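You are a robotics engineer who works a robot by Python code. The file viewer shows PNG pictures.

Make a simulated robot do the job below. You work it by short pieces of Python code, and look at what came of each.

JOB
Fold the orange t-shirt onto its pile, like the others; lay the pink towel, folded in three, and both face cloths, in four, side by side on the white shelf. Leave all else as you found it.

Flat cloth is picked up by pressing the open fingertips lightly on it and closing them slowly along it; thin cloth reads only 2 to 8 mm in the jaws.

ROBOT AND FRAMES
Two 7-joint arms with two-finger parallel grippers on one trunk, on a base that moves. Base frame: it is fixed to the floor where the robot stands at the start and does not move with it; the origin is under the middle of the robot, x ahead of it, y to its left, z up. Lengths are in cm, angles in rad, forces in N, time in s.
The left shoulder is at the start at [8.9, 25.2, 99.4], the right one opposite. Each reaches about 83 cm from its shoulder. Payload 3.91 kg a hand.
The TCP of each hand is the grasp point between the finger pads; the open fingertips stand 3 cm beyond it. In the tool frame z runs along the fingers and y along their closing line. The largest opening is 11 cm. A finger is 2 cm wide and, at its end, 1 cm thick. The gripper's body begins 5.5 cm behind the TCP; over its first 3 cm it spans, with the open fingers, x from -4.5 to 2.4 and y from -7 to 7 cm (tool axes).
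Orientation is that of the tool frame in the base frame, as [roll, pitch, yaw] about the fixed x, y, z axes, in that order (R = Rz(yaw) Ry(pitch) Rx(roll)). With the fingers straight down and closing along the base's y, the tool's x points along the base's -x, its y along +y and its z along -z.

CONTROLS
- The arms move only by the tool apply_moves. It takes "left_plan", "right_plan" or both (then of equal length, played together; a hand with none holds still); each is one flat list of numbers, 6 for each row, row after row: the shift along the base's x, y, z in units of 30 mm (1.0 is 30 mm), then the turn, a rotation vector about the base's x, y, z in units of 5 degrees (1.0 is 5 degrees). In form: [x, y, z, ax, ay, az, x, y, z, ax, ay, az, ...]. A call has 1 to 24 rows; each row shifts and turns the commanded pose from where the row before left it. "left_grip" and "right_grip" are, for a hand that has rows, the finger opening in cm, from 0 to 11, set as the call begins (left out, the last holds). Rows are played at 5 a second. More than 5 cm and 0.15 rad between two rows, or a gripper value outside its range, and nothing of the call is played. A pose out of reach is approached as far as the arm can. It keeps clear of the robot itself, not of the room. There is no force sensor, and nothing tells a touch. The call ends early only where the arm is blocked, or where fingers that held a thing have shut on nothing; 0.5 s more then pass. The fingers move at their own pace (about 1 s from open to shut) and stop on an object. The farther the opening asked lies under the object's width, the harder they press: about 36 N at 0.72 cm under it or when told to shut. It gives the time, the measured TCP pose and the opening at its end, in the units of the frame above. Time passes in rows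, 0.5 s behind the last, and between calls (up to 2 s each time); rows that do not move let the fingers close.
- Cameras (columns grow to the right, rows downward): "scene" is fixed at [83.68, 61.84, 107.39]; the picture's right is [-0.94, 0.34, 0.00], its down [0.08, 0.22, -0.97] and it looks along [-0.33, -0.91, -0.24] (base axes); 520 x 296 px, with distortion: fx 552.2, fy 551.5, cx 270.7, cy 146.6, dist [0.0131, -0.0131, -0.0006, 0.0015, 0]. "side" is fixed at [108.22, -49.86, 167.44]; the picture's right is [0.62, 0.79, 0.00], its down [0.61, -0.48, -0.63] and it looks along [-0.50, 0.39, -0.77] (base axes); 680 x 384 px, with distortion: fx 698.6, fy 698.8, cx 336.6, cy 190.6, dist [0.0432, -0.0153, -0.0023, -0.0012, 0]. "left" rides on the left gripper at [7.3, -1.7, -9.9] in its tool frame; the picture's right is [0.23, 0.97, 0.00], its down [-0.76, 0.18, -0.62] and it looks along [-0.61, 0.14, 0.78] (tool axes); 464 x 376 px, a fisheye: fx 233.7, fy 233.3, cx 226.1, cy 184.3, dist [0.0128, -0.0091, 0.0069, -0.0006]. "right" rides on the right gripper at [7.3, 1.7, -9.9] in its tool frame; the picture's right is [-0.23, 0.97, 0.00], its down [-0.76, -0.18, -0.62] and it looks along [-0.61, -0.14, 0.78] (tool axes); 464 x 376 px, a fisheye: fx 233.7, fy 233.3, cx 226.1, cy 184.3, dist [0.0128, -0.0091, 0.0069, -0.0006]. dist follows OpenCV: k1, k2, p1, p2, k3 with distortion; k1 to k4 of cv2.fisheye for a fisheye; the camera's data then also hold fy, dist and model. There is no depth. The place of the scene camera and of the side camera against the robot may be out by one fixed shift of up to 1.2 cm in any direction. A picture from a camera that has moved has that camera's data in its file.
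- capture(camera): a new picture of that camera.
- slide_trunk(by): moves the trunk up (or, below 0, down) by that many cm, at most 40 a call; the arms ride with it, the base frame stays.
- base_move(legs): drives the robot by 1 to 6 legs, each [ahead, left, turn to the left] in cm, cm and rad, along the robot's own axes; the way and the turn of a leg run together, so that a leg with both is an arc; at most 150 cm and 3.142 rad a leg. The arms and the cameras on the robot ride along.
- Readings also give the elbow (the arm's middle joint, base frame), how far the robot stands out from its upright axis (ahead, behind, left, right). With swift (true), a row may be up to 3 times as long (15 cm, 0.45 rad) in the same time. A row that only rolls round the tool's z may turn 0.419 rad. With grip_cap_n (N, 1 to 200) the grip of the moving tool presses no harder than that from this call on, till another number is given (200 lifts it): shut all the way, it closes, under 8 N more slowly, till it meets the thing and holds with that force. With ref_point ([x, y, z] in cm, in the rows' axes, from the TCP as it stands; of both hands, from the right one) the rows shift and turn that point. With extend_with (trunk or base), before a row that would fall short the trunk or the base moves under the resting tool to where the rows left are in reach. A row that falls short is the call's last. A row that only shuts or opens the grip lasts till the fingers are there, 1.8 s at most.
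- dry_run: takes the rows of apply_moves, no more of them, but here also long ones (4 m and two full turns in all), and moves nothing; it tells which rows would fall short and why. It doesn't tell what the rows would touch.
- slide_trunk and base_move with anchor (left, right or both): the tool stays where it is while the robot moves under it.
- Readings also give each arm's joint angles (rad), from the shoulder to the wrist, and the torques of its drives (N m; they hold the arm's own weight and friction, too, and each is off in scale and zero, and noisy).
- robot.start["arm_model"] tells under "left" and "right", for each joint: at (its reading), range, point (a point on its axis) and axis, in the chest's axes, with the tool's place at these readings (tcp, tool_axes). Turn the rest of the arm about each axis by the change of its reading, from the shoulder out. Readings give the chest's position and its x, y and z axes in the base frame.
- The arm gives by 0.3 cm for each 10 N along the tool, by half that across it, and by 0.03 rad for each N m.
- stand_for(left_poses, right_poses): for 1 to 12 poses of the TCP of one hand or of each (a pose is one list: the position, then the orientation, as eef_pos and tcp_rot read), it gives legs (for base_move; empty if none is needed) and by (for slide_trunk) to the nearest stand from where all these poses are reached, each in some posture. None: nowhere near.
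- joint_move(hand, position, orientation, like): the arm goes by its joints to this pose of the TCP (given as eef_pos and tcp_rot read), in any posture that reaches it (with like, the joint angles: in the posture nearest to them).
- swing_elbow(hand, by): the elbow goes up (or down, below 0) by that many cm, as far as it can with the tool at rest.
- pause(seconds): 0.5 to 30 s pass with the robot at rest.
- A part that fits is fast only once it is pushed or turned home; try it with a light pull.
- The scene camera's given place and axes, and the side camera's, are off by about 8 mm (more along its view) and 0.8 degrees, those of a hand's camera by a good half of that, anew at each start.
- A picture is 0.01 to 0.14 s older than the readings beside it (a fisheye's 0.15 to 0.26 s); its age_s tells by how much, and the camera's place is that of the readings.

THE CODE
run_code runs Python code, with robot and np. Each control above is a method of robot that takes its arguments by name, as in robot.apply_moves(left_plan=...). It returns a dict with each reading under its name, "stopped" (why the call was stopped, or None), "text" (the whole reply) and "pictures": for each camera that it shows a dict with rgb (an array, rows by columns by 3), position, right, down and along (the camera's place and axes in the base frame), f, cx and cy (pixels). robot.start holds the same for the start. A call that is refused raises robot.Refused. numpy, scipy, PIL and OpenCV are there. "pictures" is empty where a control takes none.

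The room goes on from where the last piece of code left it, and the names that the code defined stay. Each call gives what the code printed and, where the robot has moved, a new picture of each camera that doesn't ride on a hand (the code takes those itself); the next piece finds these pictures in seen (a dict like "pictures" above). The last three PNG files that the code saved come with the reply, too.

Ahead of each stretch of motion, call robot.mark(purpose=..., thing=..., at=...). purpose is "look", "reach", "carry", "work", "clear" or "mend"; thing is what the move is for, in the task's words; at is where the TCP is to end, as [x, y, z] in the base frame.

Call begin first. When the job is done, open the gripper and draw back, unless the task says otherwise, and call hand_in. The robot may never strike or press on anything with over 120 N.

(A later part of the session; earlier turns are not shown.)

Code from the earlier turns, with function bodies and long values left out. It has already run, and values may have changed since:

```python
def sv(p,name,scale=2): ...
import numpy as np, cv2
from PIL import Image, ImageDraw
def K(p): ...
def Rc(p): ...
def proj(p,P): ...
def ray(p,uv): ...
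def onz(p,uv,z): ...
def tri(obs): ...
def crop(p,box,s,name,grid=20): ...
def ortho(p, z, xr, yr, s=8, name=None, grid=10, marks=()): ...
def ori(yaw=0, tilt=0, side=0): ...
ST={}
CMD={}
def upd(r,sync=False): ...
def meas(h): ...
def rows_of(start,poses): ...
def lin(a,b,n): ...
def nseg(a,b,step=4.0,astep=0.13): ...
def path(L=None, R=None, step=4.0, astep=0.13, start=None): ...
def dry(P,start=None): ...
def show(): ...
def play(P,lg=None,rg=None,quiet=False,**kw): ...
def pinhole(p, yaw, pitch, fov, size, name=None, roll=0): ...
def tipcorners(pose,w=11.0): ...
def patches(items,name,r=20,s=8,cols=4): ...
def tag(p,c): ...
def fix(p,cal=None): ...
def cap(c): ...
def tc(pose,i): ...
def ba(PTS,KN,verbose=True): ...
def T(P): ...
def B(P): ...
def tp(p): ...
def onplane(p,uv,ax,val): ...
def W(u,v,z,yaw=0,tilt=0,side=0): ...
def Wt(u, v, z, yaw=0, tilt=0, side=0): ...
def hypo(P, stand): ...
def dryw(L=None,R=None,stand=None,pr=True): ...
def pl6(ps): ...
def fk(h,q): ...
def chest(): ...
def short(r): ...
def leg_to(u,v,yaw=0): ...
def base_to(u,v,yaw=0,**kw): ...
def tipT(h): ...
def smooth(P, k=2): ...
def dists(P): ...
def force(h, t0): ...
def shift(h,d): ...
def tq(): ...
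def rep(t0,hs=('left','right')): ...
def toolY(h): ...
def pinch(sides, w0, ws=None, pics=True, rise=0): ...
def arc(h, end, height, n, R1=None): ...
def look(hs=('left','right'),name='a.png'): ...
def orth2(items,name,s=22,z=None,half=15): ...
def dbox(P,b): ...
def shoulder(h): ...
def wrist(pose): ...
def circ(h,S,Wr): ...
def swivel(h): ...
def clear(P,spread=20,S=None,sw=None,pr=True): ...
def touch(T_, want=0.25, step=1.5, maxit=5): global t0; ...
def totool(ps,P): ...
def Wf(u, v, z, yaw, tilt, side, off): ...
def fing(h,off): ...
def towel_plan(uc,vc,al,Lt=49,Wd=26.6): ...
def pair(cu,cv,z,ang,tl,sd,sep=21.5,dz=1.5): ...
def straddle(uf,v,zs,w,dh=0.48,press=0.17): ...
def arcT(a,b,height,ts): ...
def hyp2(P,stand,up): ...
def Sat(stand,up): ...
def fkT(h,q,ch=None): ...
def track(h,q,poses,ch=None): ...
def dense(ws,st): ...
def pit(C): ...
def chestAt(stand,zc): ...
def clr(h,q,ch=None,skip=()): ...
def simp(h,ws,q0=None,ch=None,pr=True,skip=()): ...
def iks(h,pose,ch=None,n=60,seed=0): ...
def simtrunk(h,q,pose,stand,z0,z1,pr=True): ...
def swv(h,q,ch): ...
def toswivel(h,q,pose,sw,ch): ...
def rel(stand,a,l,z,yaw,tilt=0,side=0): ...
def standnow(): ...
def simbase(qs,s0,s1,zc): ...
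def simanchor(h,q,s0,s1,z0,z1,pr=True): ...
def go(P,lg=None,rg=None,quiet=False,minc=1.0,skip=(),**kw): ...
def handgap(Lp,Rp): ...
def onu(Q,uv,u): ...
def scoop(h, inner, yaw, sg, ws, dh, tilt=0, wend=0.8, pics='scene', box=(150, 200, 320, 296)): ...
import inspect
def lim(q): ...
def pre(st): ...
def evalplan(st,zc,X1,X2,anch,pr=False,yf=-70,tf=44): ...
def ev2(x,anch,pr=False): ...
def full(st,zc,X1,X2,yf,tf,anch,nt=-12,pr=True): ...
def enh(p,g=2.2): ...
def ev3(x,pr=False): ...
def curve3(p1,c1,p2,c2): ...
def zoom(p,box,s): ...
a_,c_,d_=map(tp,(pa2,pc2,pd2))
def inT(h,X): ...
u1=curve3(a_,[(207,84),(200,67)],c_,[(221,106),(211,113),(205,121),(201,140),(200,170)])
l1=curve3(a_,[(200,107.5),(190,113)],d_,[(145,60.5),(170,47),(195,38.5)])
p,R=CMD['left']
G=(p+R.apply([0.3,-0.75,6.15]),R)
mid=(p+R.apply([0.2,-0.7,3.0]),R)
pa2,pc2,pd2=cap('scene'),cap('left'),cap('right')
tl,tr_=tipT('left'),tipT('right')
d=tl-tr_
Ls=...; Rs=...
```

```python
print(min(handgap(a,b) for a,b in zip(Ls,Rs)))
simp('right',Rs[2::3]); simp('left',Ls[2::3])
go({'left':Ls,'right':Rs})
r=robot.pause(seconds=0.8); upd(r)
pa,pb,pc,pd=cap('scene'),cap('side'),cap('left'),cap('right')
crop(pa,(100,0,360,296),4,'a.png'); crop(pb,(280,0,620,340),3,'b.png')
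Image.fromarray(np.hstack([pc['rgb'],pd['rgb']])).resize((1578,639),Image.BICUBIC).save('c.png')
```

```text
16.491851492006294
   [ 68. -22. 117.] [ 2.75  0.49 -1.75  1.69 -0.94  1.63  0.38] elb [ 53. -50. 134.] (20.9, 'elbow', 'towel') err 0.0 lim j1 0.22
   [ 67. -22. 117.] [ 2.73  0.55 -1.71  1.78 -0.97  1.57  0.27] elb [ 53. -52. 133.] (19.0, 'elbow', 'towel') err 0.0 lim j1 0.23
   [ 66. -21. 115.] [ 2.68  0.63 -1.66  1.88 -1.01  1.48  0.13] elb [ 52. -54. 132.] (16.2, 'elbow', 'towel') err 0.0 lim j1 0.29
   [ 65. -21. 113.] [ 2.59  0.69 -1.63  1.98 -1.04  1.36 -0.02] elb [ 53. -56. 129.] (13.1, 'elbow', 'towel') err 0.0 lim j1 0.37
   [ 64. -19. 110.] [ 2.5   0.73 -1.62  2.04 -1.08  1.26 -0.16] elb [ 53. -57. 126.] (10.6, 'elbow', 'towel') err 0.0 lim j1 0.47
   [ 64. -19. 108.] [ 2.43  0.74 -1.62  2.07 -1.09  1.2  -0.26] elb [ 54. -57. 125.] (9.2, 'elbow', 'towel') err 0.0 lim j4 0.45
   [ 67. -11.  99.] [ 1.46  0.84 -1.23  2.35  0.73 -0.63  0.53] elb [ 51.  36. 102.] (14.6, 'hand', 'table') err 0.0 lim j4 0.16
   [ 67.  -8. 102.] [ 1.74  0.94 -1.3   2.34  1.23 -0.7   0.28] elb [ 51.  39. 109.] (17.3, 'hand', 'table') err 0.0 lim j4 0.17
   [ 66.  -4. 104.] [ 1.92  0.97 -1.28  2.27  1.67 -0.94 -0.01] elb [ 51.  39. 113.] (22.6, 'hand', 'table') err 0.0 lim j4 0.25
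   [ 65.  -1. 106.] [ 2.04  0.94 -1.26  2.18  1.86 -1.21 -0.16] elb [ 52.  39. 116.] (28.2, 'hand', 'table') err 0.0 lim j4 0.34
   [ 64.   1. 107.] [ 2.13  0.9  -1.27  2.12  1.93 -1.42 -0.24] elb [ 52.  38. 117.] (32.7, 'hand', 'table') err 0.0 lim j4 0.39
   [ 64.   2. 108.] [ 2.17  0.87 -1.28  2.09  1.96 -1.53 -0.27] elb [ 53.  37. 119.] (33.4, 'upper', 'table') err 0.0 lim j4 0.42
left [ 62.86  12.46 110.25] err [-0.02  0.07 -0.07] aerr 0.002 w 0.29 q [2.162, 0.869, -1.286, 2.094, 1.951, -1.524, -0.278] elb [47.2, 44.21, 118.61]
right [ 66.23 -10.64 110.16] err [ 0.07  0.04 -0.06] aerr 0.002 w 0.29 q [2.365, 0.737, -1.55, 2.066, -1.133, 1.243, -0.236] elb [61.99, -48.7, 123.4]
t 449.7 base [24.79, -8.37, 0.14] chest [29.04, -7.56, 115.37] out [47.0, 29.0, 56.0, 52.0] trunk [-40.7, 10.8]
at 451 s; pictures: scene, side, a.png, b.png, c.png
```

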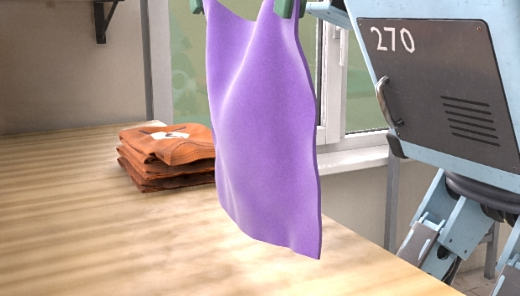

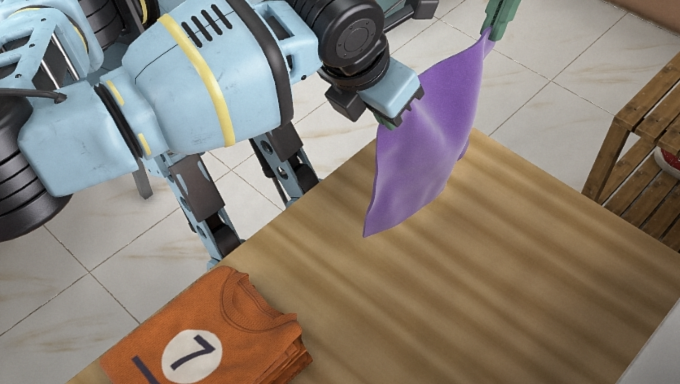

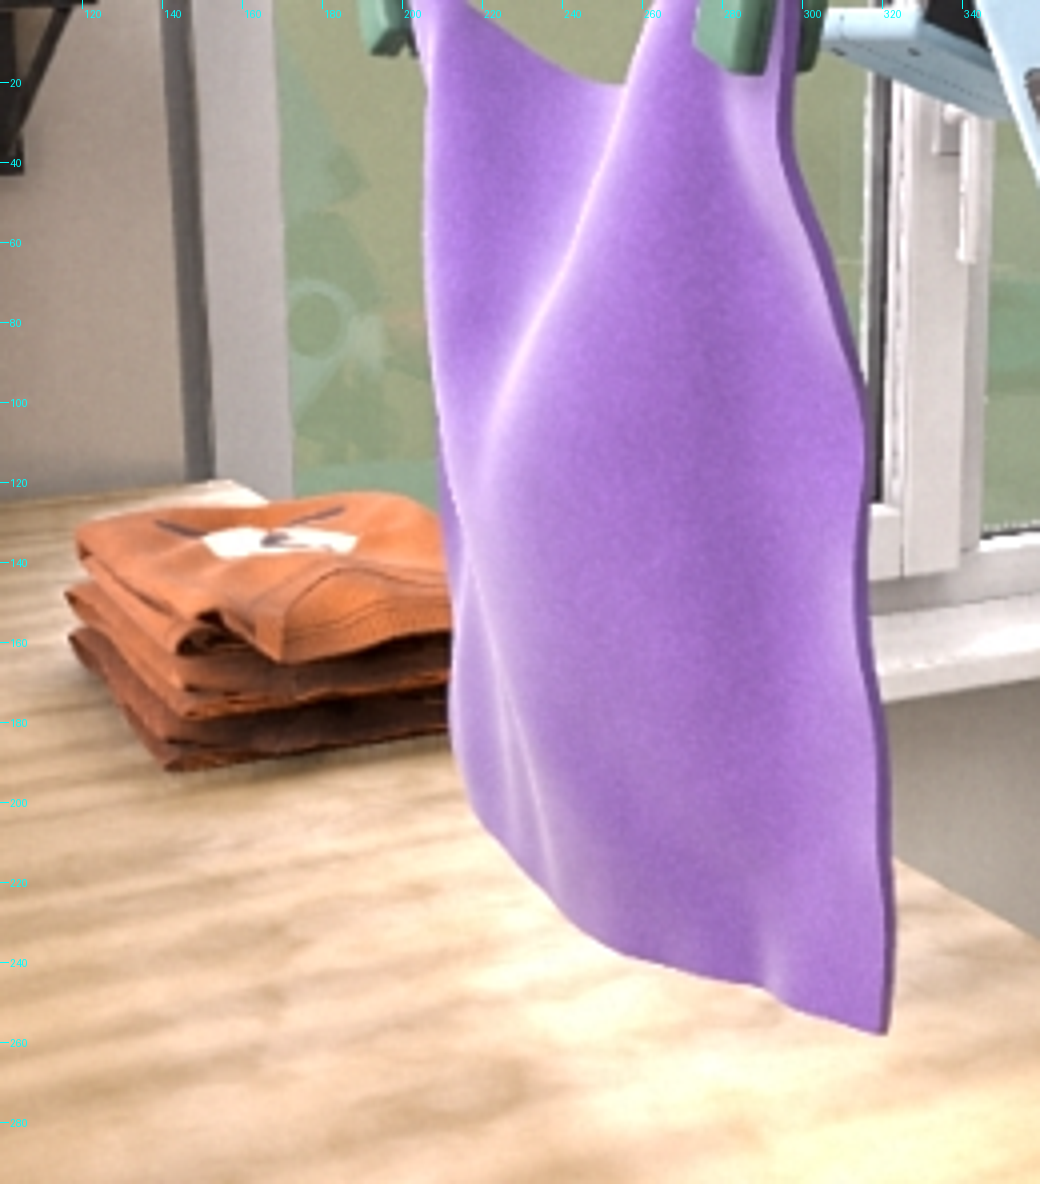

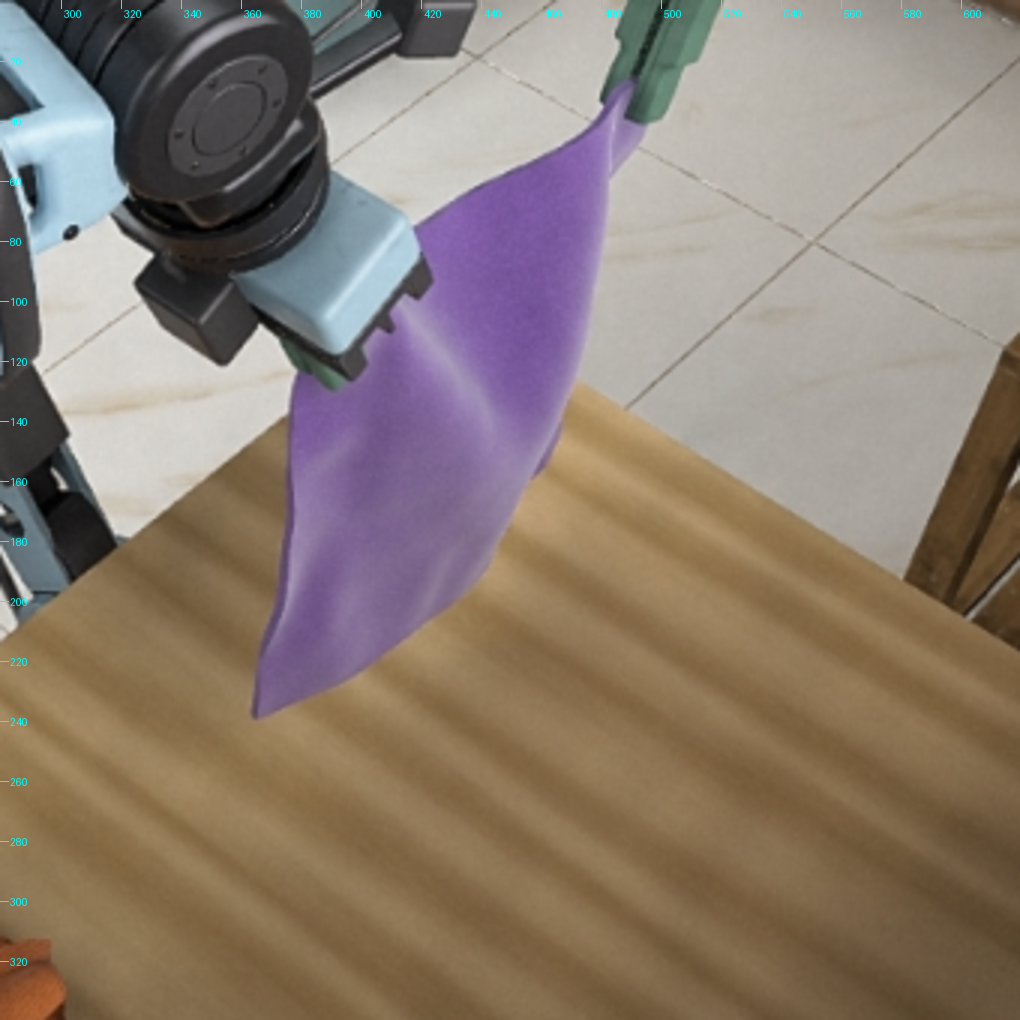

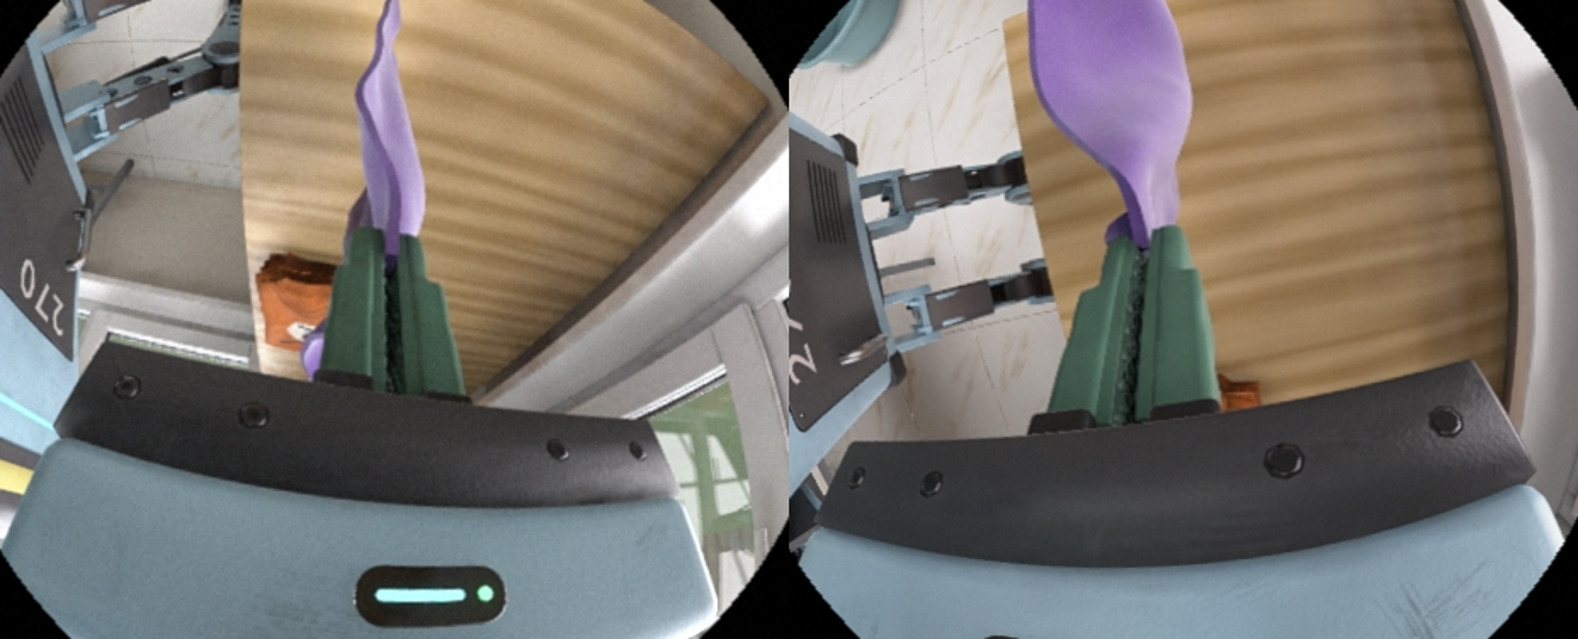

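```python
a_,b_,c_,d_=map(tp,(pa,pb,pc,pd))
def onu(p,uv,u):
    r_=ray(p,uv)[0]; return (p['position']+r_*(u-p['position'][0])/r_[0]).round(1)
for u in (61,62,63,64,65):
    X=onu(b_,(364.5,239),u); Y=onu(a_,(320.5,258),u); print(u,X,proj(a_,X[None]).round(),proj(c_,X[None]).round(),'|',Y,proj(b_,Y[None]).round(),proj(c_,Y[None]).round())
print(tri([(b_,(443,189)),(a_,(247,236))]))
crop(pc,(185,0,275,230),5,'a.png',10)
```

```text
61 [ 61.  -17.7  77.9] [[237. 221.]] [[202. 100.]] | [61.   4.3 81.4] [[454. 148.]] [[222.   3.]]
62 [ 62.  -18.9  80.2] [[227. 205.]] [[204. 112.]] | [62.   5.7 82.2] [[465. 143.]] [[231.  -3.]]
63 [ 63.  -20.1  82.4] [[218. 190.]] [[207. 124.]] | [63.   7.2 83. ] [[476. 138.]] [[241. -10.]]
64 [ 64.  -21.3  84.7] [[208. 173.]] [[209. 137.]] | [64.   8.7 83.9] [[487. 133.]] [[251. -17.]]
65 [ 65.  -22.5  86.9] [[198. 158.]] [[212. 150.]] | [65.  10.1 84.7] [[498. 128.]] [[262. -24.]]
(array([65.62, -4.32, 81.83]), array([0.34, 0.34]))
at 451 s; pictures: a.png
```

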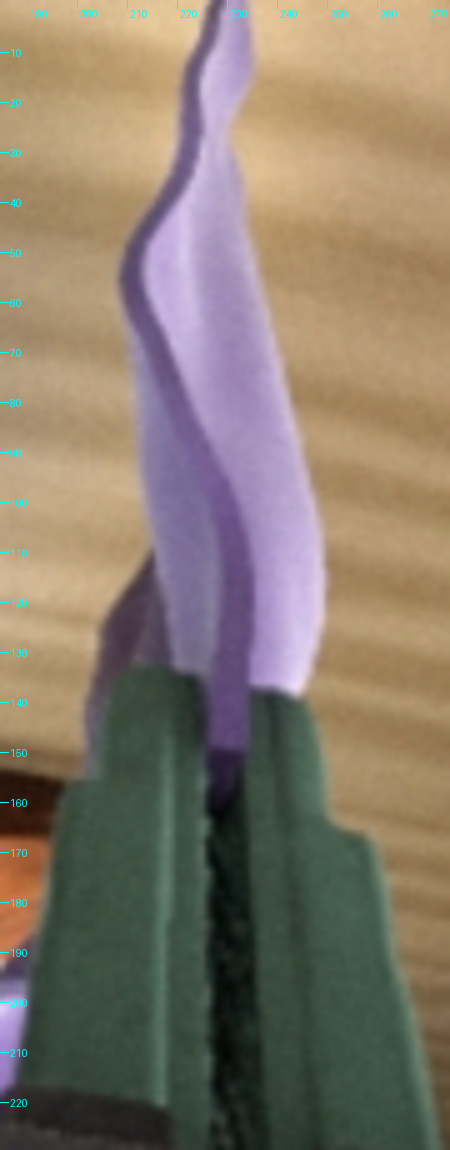

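```python
def both(u,z,vl=2.8,vr=-19.0,tl=20,tr=-25,sd=0,dzr=0.2): return Wt(u,vl,z,-90,tl,sd),Wt(u,vr,z+dzr,-90,tr,sd)
W=[both(63,105),both(65,101.8,sd=-4),both(69.5,98.2,sd=-10),both(79.5,88.8,sd=-14)]
print(T(Wt(60,0,100,-90,0,-14)[1].apply([0,0,1])))
print(simp('left',[w[0] for w in W],pr=False)[1:],simp('right',[w[1] for w in W],pr=False)[1:])
robot.mark(purpose='work',thing='purple face cloth',at=W[-1][1][0].tolist())
go(smooth(path(L=[w[0] for w in W],R=[w[1] for w in W],step=[1.2,1.3,1.5,1.8])))
pa,pb,pc,pd=cap('scene'),cap('side'),cap('left'),cap('right')
crop(pa,(20,60,400,296),4,'a.png'); crop(pb,(320,80,660,384),3,'b.png')
Image.fromarray(np.hstack([pc['rgb'],pd['rgb']])).resize((1578,639),Image.BICUBIC).save('c.png')
```

```text
[-0.2419219  -0.         -0.97029573]
((13.7, 'fore', 'back'), 0.0002154284591899944) ((7.0, 'elbow', 'towel'), 0.00027854918225006796)
left [78.84 15.02 91.54] err [-0.06 -0.01  0.  ] aerr 0.004 w 0.29 q [1.869, 0.531, -1.461, 1.246, 1.85, -1.52, -0.918] elb [55.01, 35.91, 109.8]
right [82.29 -8.75 91.58] err [ 0.02  0.   -0.06] aerr 0.005 w 0.29 q [1.958, 0.415, -1.639, 1.197, -1.103, 1.347, -0.923] elb [67.1, -38.49, 111.78]
t 455.2 base [24.8, -8.37, 0.14] chest [29.1, -7.58, 115.16] out [68.0, 29.0, 47.0, 43.0] trunk [-40.7, 10.8]
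at 455 s; pictures: scene, side, a.png, b.png, c.png
```

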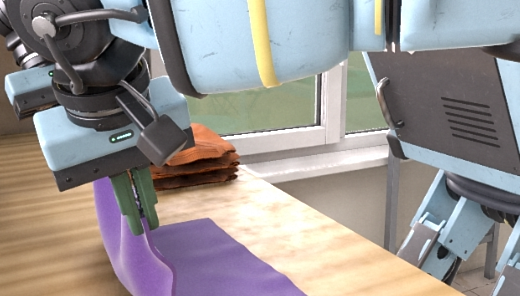

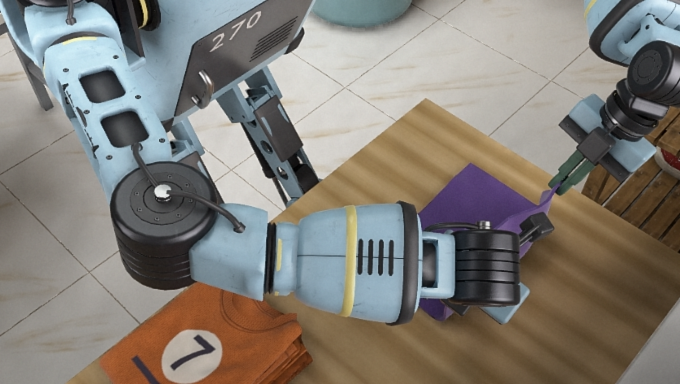

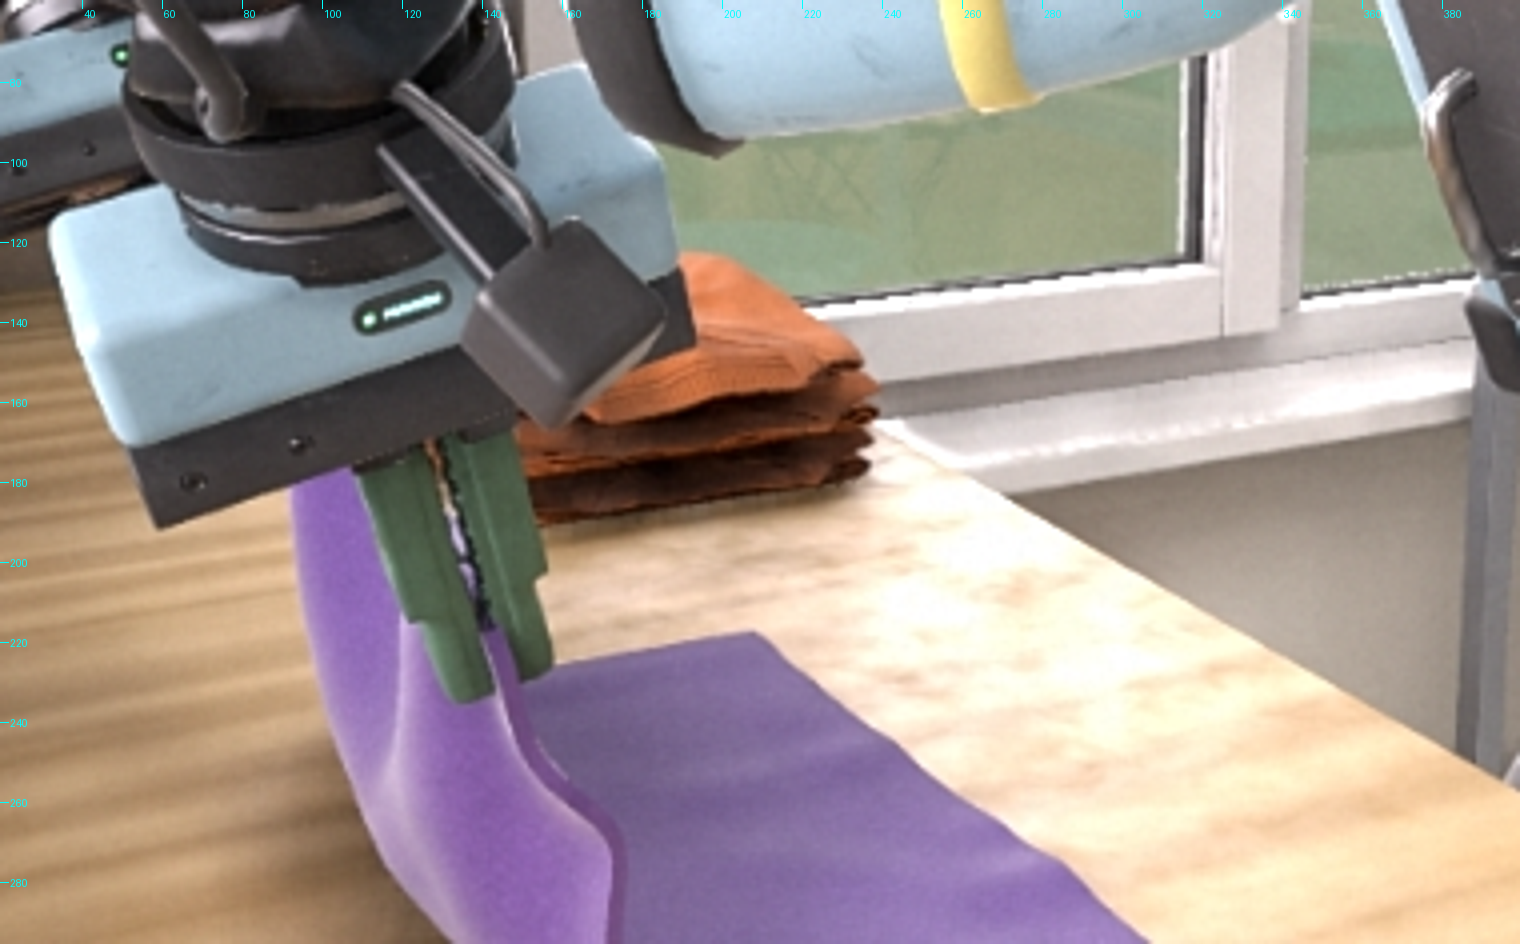

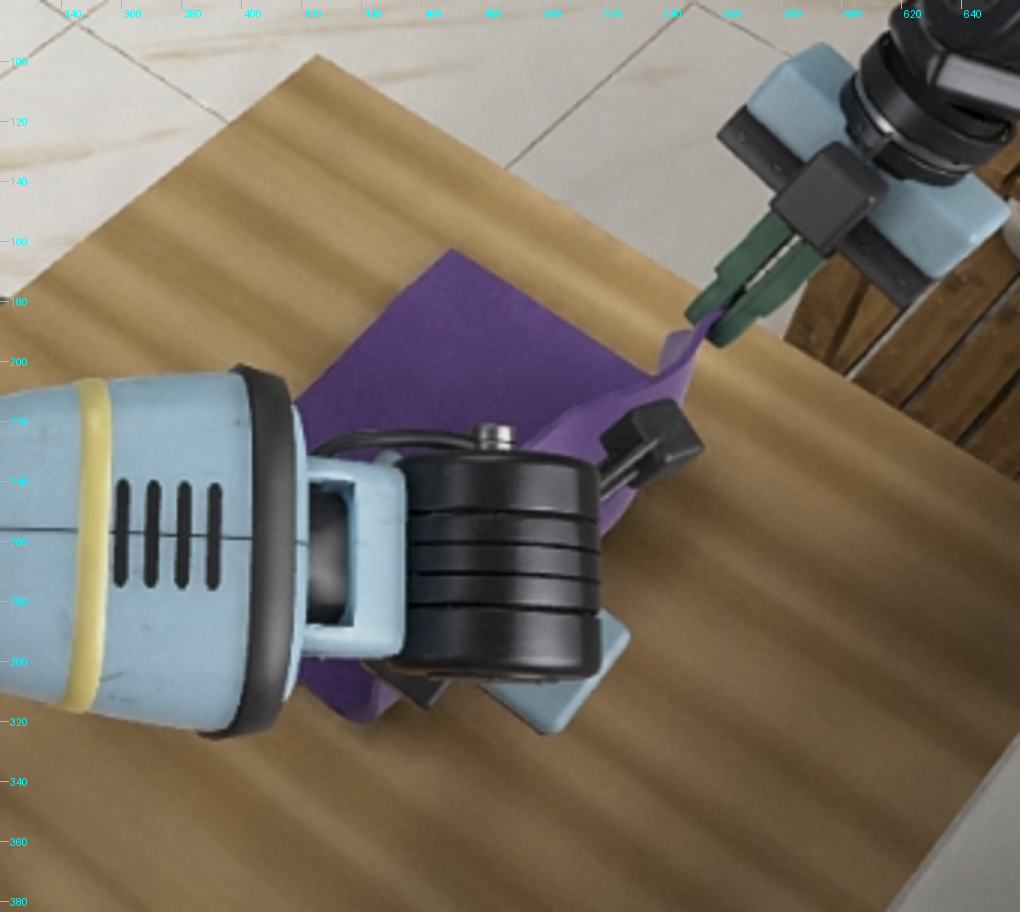

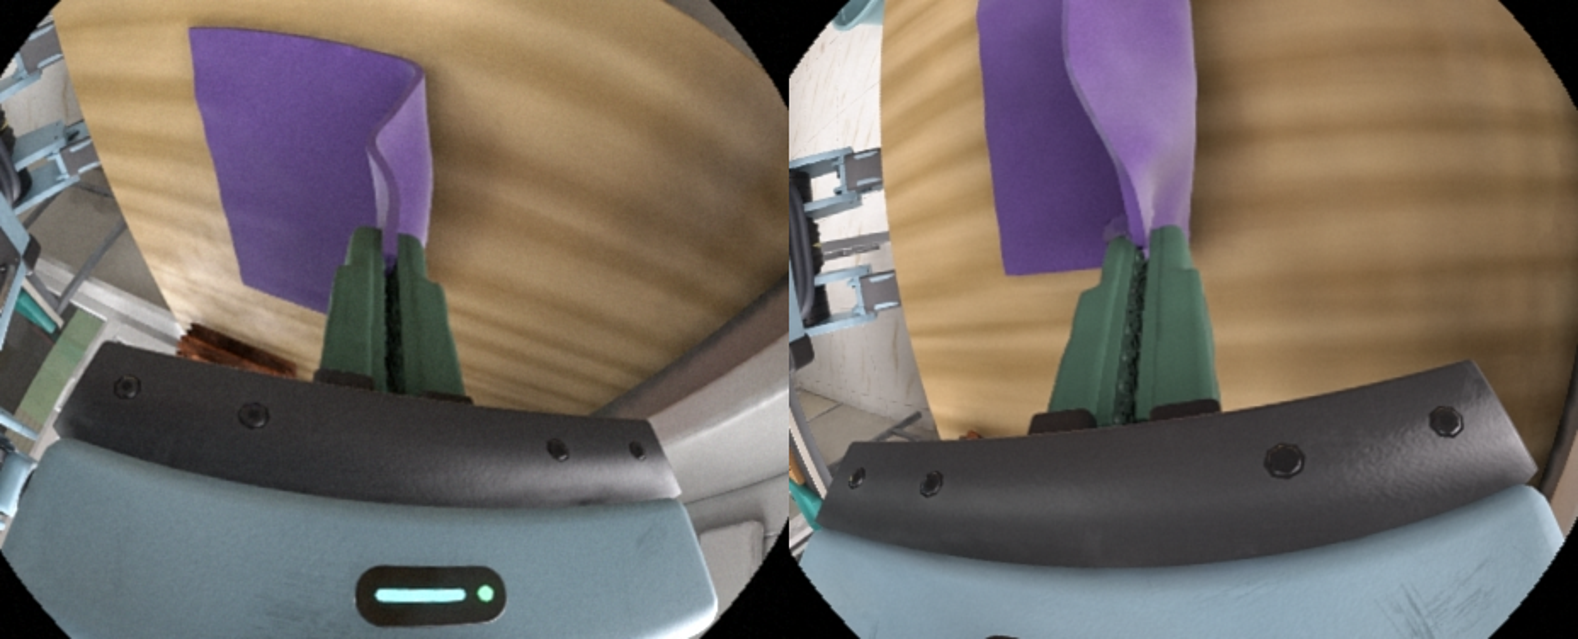

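```python
a_,b_,c_,d_=map(tp,(pa,pb,pc,pd))
print('FL',onz(b_,(470,162.5),78.3).round(1),onz(c_,(111.3,16.5),78.45).round(1))
print('FR',onz(a_,(208.5,217.5),78.3).round(1),onz(c_,(143,166.5),78.45).round(1),onz(d_,(126.3,161),78.3).round(1))
print('left side edge',onz(c_,(200,25),78.4).round(1),onz(c_,(235,34),78.4).round(1),onz(b_,(535,204),78.3).round(1))
print('right side edge',onz(d_,(180,158),78.3).round(1),onz(b_,(421,308),78.3).round(1),onz(b_,(438,319.5),78.5).round(1))
Image.fromarray(np.hstack([np.array(ortho(p,78.35,(54,92),(-30,12),12,grid=5)) for p in (b_,c_,d_)])).save('a.png')
crop(pd,(165,90,260,170),10,'b.png',10)
```

```text
FL [[63.5  6.  78.3]] [[63.2  6.4 78.4]]
FR [[ 64.6 -20.1  78.3]] [[ 63.8 -20.3  78.4]] [[ 62.8 -20.2  78.3]]
left side edge [[73.3  6.4 78.4]] [[76.6  6.2 78.4]] [[76.5  6.1 78.3]]
right side edge [[ 71.1 -20.5  78.3]] [[ 75.3 -21.2  78.3]] [[ 78.2 -21.1  78.5]]
at 455 s; pictures: a.png, b.png
```

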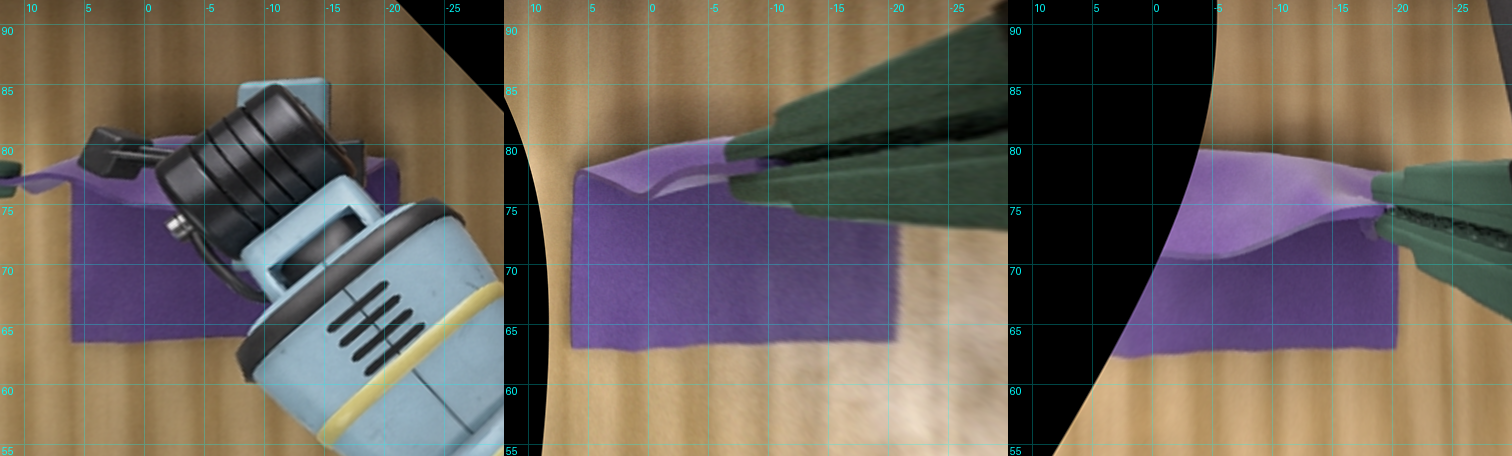

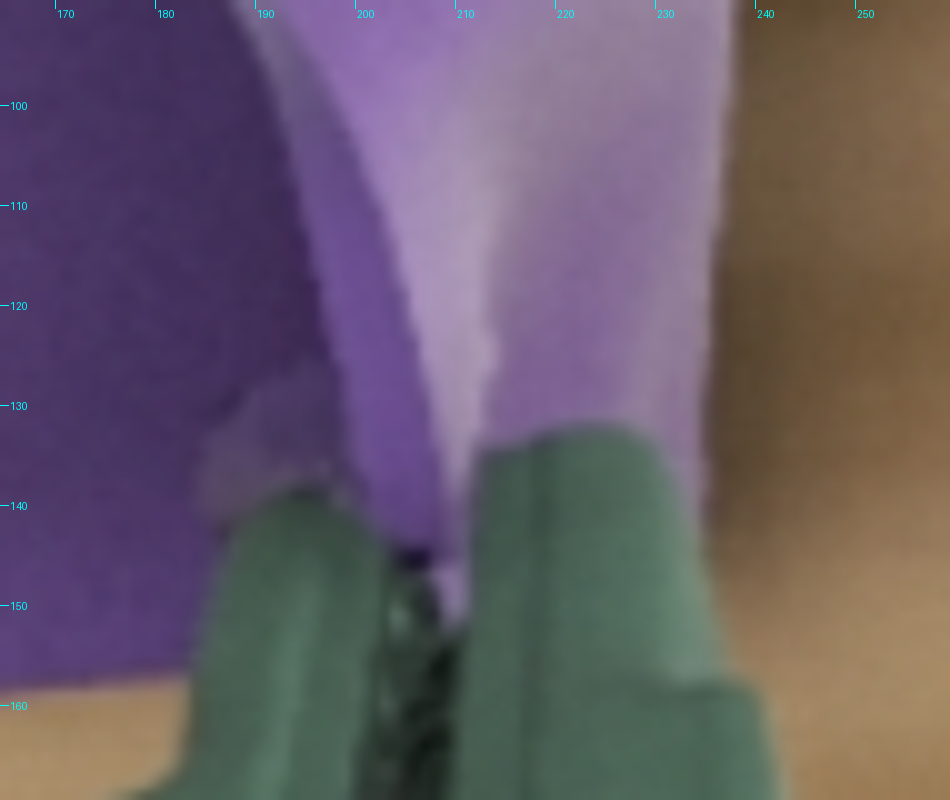

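```python
W=[(Wt(75.5,3.6,88.4,-90,18,2),Wt(75.3,-18.4,88.5,-90,-22,2)),
   (Wt(71,4.4,86,-90,14,18),Wt(70.6,-17.7,86,-90,-18,18)),
   (Wt(67.3,4.9,82.8,-90,12,32),Wt(66.9,-17.3,82.7,-90,-15,30)),
   (Wt(65.6,5.0,80.6,-90,12,38),Wt(65.0,-17.2,80.3,-90,-14,35))]
simp('left',[w[0] for w in W]); simp('right',[w[1] for w in W]); print(min(handgap(*w) for w in W))
robot.mark(purpose='work',thing='purple face cloth',at=W[-1][1][0].tolist())
go(smooth(path(L=[w[0] for w in W],R=[w[1] for w in W],step=[1.5,1.5,1.4,1.0],astep=0.09)))
pa,pb,pc,pd=cap('scene'),cap('side'),cap('left'),cap('right')
a_,b_,c_,d_=map(tp,(pa,pb,pc,pd))
crop(pa,(20,120,400,296),4,'a.png'); crop(pb,(320,80,660,384),3,'b.png')
Image.fromarray(np.hstack([pc['rgb'],pd['rgb']])).resize((1578,639),Image.BICUBIC).save('c.png')
```

```text
[76.  4. 88.] [ 1.87  0.76 -1.5   1.76  1.6  -1.27 -0.6 ] elb [ 55.  34. 110.] (15.8, 'fore', 'back') err 0.0 lim j6 0.74
   [71.  4. 86.] [ 1.82  0.9  -1.59  2.15  1.11 -1.17 -0.21] elb [ 52.  38. 109.] (13.8, 'hand', 'table') err 0.0 lim j4 0.36
   [67.  5. 83.] [ 1.66  0.94 -1.69  2.37  0.55 -1.24  0.1 ] elb [ 50.  39. 106.] (8.5, 'hand', 'table') err 0.0 lim j4 0.14
   [66.  5. 81.] [ 1.55  0.94 -1.74  2.41  0.26 -1.28  0.2 ] elb [ 49.  39. 104.] (5.3, 'hand', 'table') err 0.0 lim j4 0.10
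   [ 75. -18.  88.] [ 2.04  0.58 -1.75  1.71 -1.43  1.04 -0.49] elb [ 59. -53. 114.] (10.1, 'elbow', 'towel') err 0.0 lim j4 0.80
   [ 71. -18.  86.] [ 2.07  0.6  -1.89  2.09 -2.04  0.99  0.12] elb [ 59. -53. 115.] (9.3, 'elbow', 'towel') err 0.0 lim j4 0.43
   [ 67. -17.  83.] [ 1.96  0.53 -1.97  2.26 -2.52  1.22  0.49] elb [ 59. -51. 111.] (8.0, 'hand', 'table') err 0.0 lim j4 0.26
   [ 65. -17.  80.] [ 1.87  0.48 -2.03  2.29 -2.72  1.35  0.6 ] elb [ 60. -50. 108.] (4.9, 'hand', 'table') err 0.0 lim j5 0.14
11.572288560613151
left [62.24 14.37 82.91] err [-0.11 -0.03 -0.  ] aerr 0.003 w 0.29 q [1.539, 0.939, -1.742, 2.416, 0.258, -1.281, 0.208] elb [42.91, 45.21, 103.6]
right [65.16 -8.76 82.63] err [ 0.01 -0.04 -0.05] aerr 0.004 w 0.29 q [1.866, 0.478, -2.042, 2.285, -2.726, 1.337, 0.604] elb [66.0, -40.91, 108.1]
t 459.4 base [24.8, -8.37, 0.14] chest [29.09, -7.56, 115.26] out [44.0, 29.0, 57.0, 45.0] trunk [-40.7, 10.8]
at 459 s; pictures: scene, side, a.png, b.png, c.png
```

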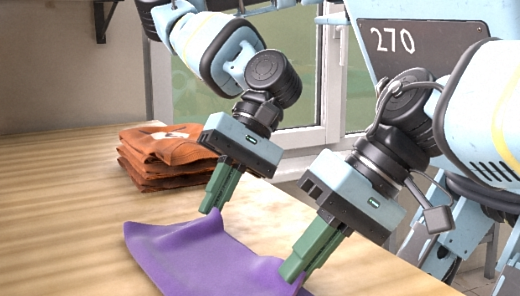

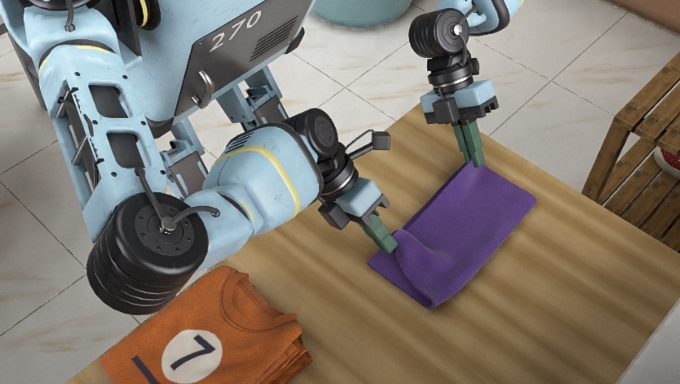

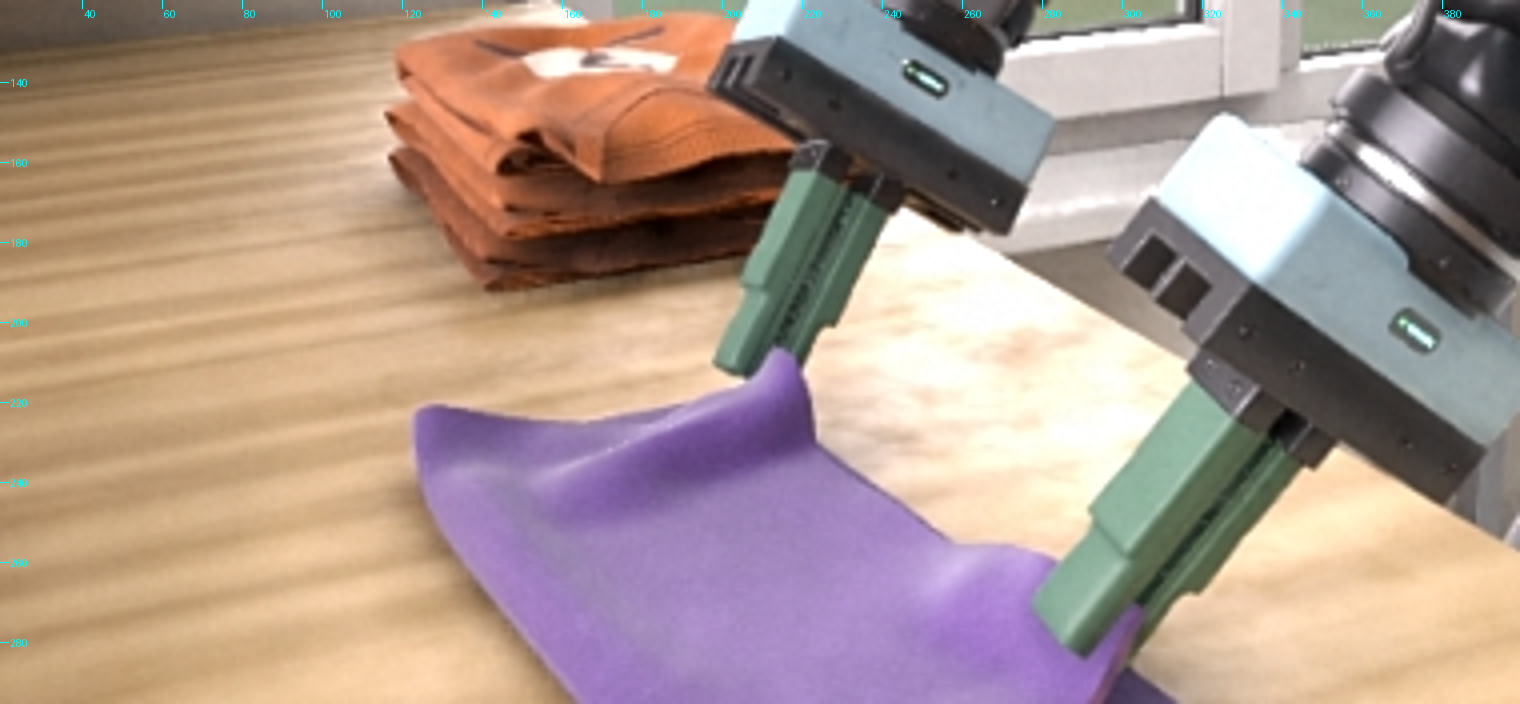

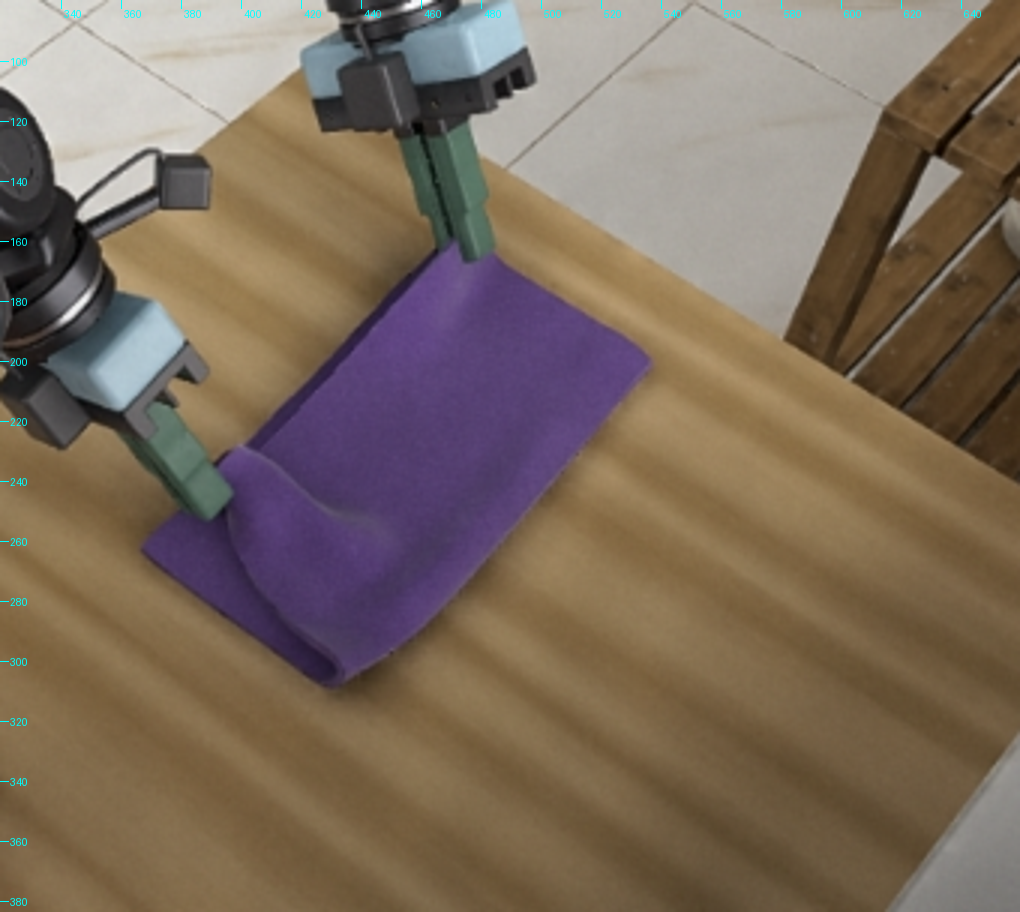

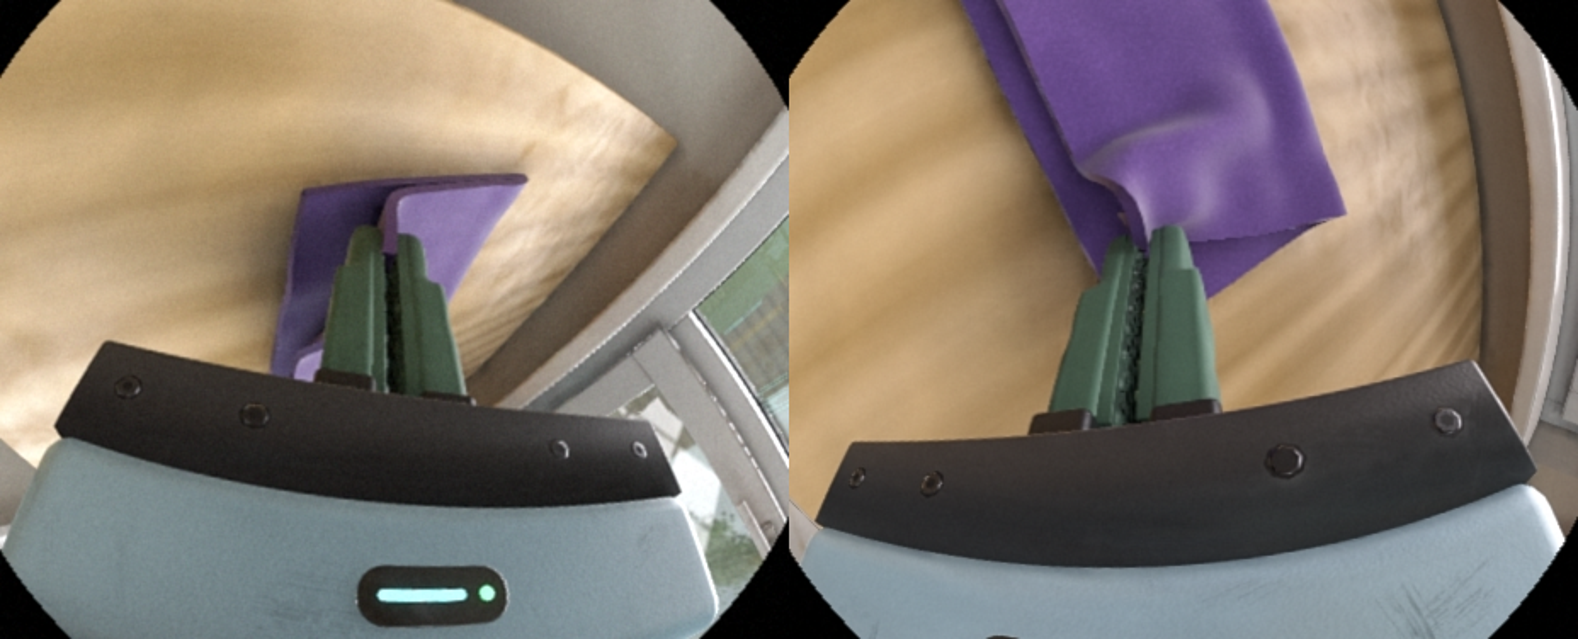

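```python
Image.fromarray(np.hstack([np.array(ortho(p,78.7,(58,82),(-26,10),20,grid=5)) for p in (b_,d_)])).save('a.png')
crop(pb,(360,210,470,320),9,'b.png',10); crop(pd,(150,50,340,190),7,'c.png',10)
```

```text
at 459 s; pictures: a.png, b.png, c.png
```

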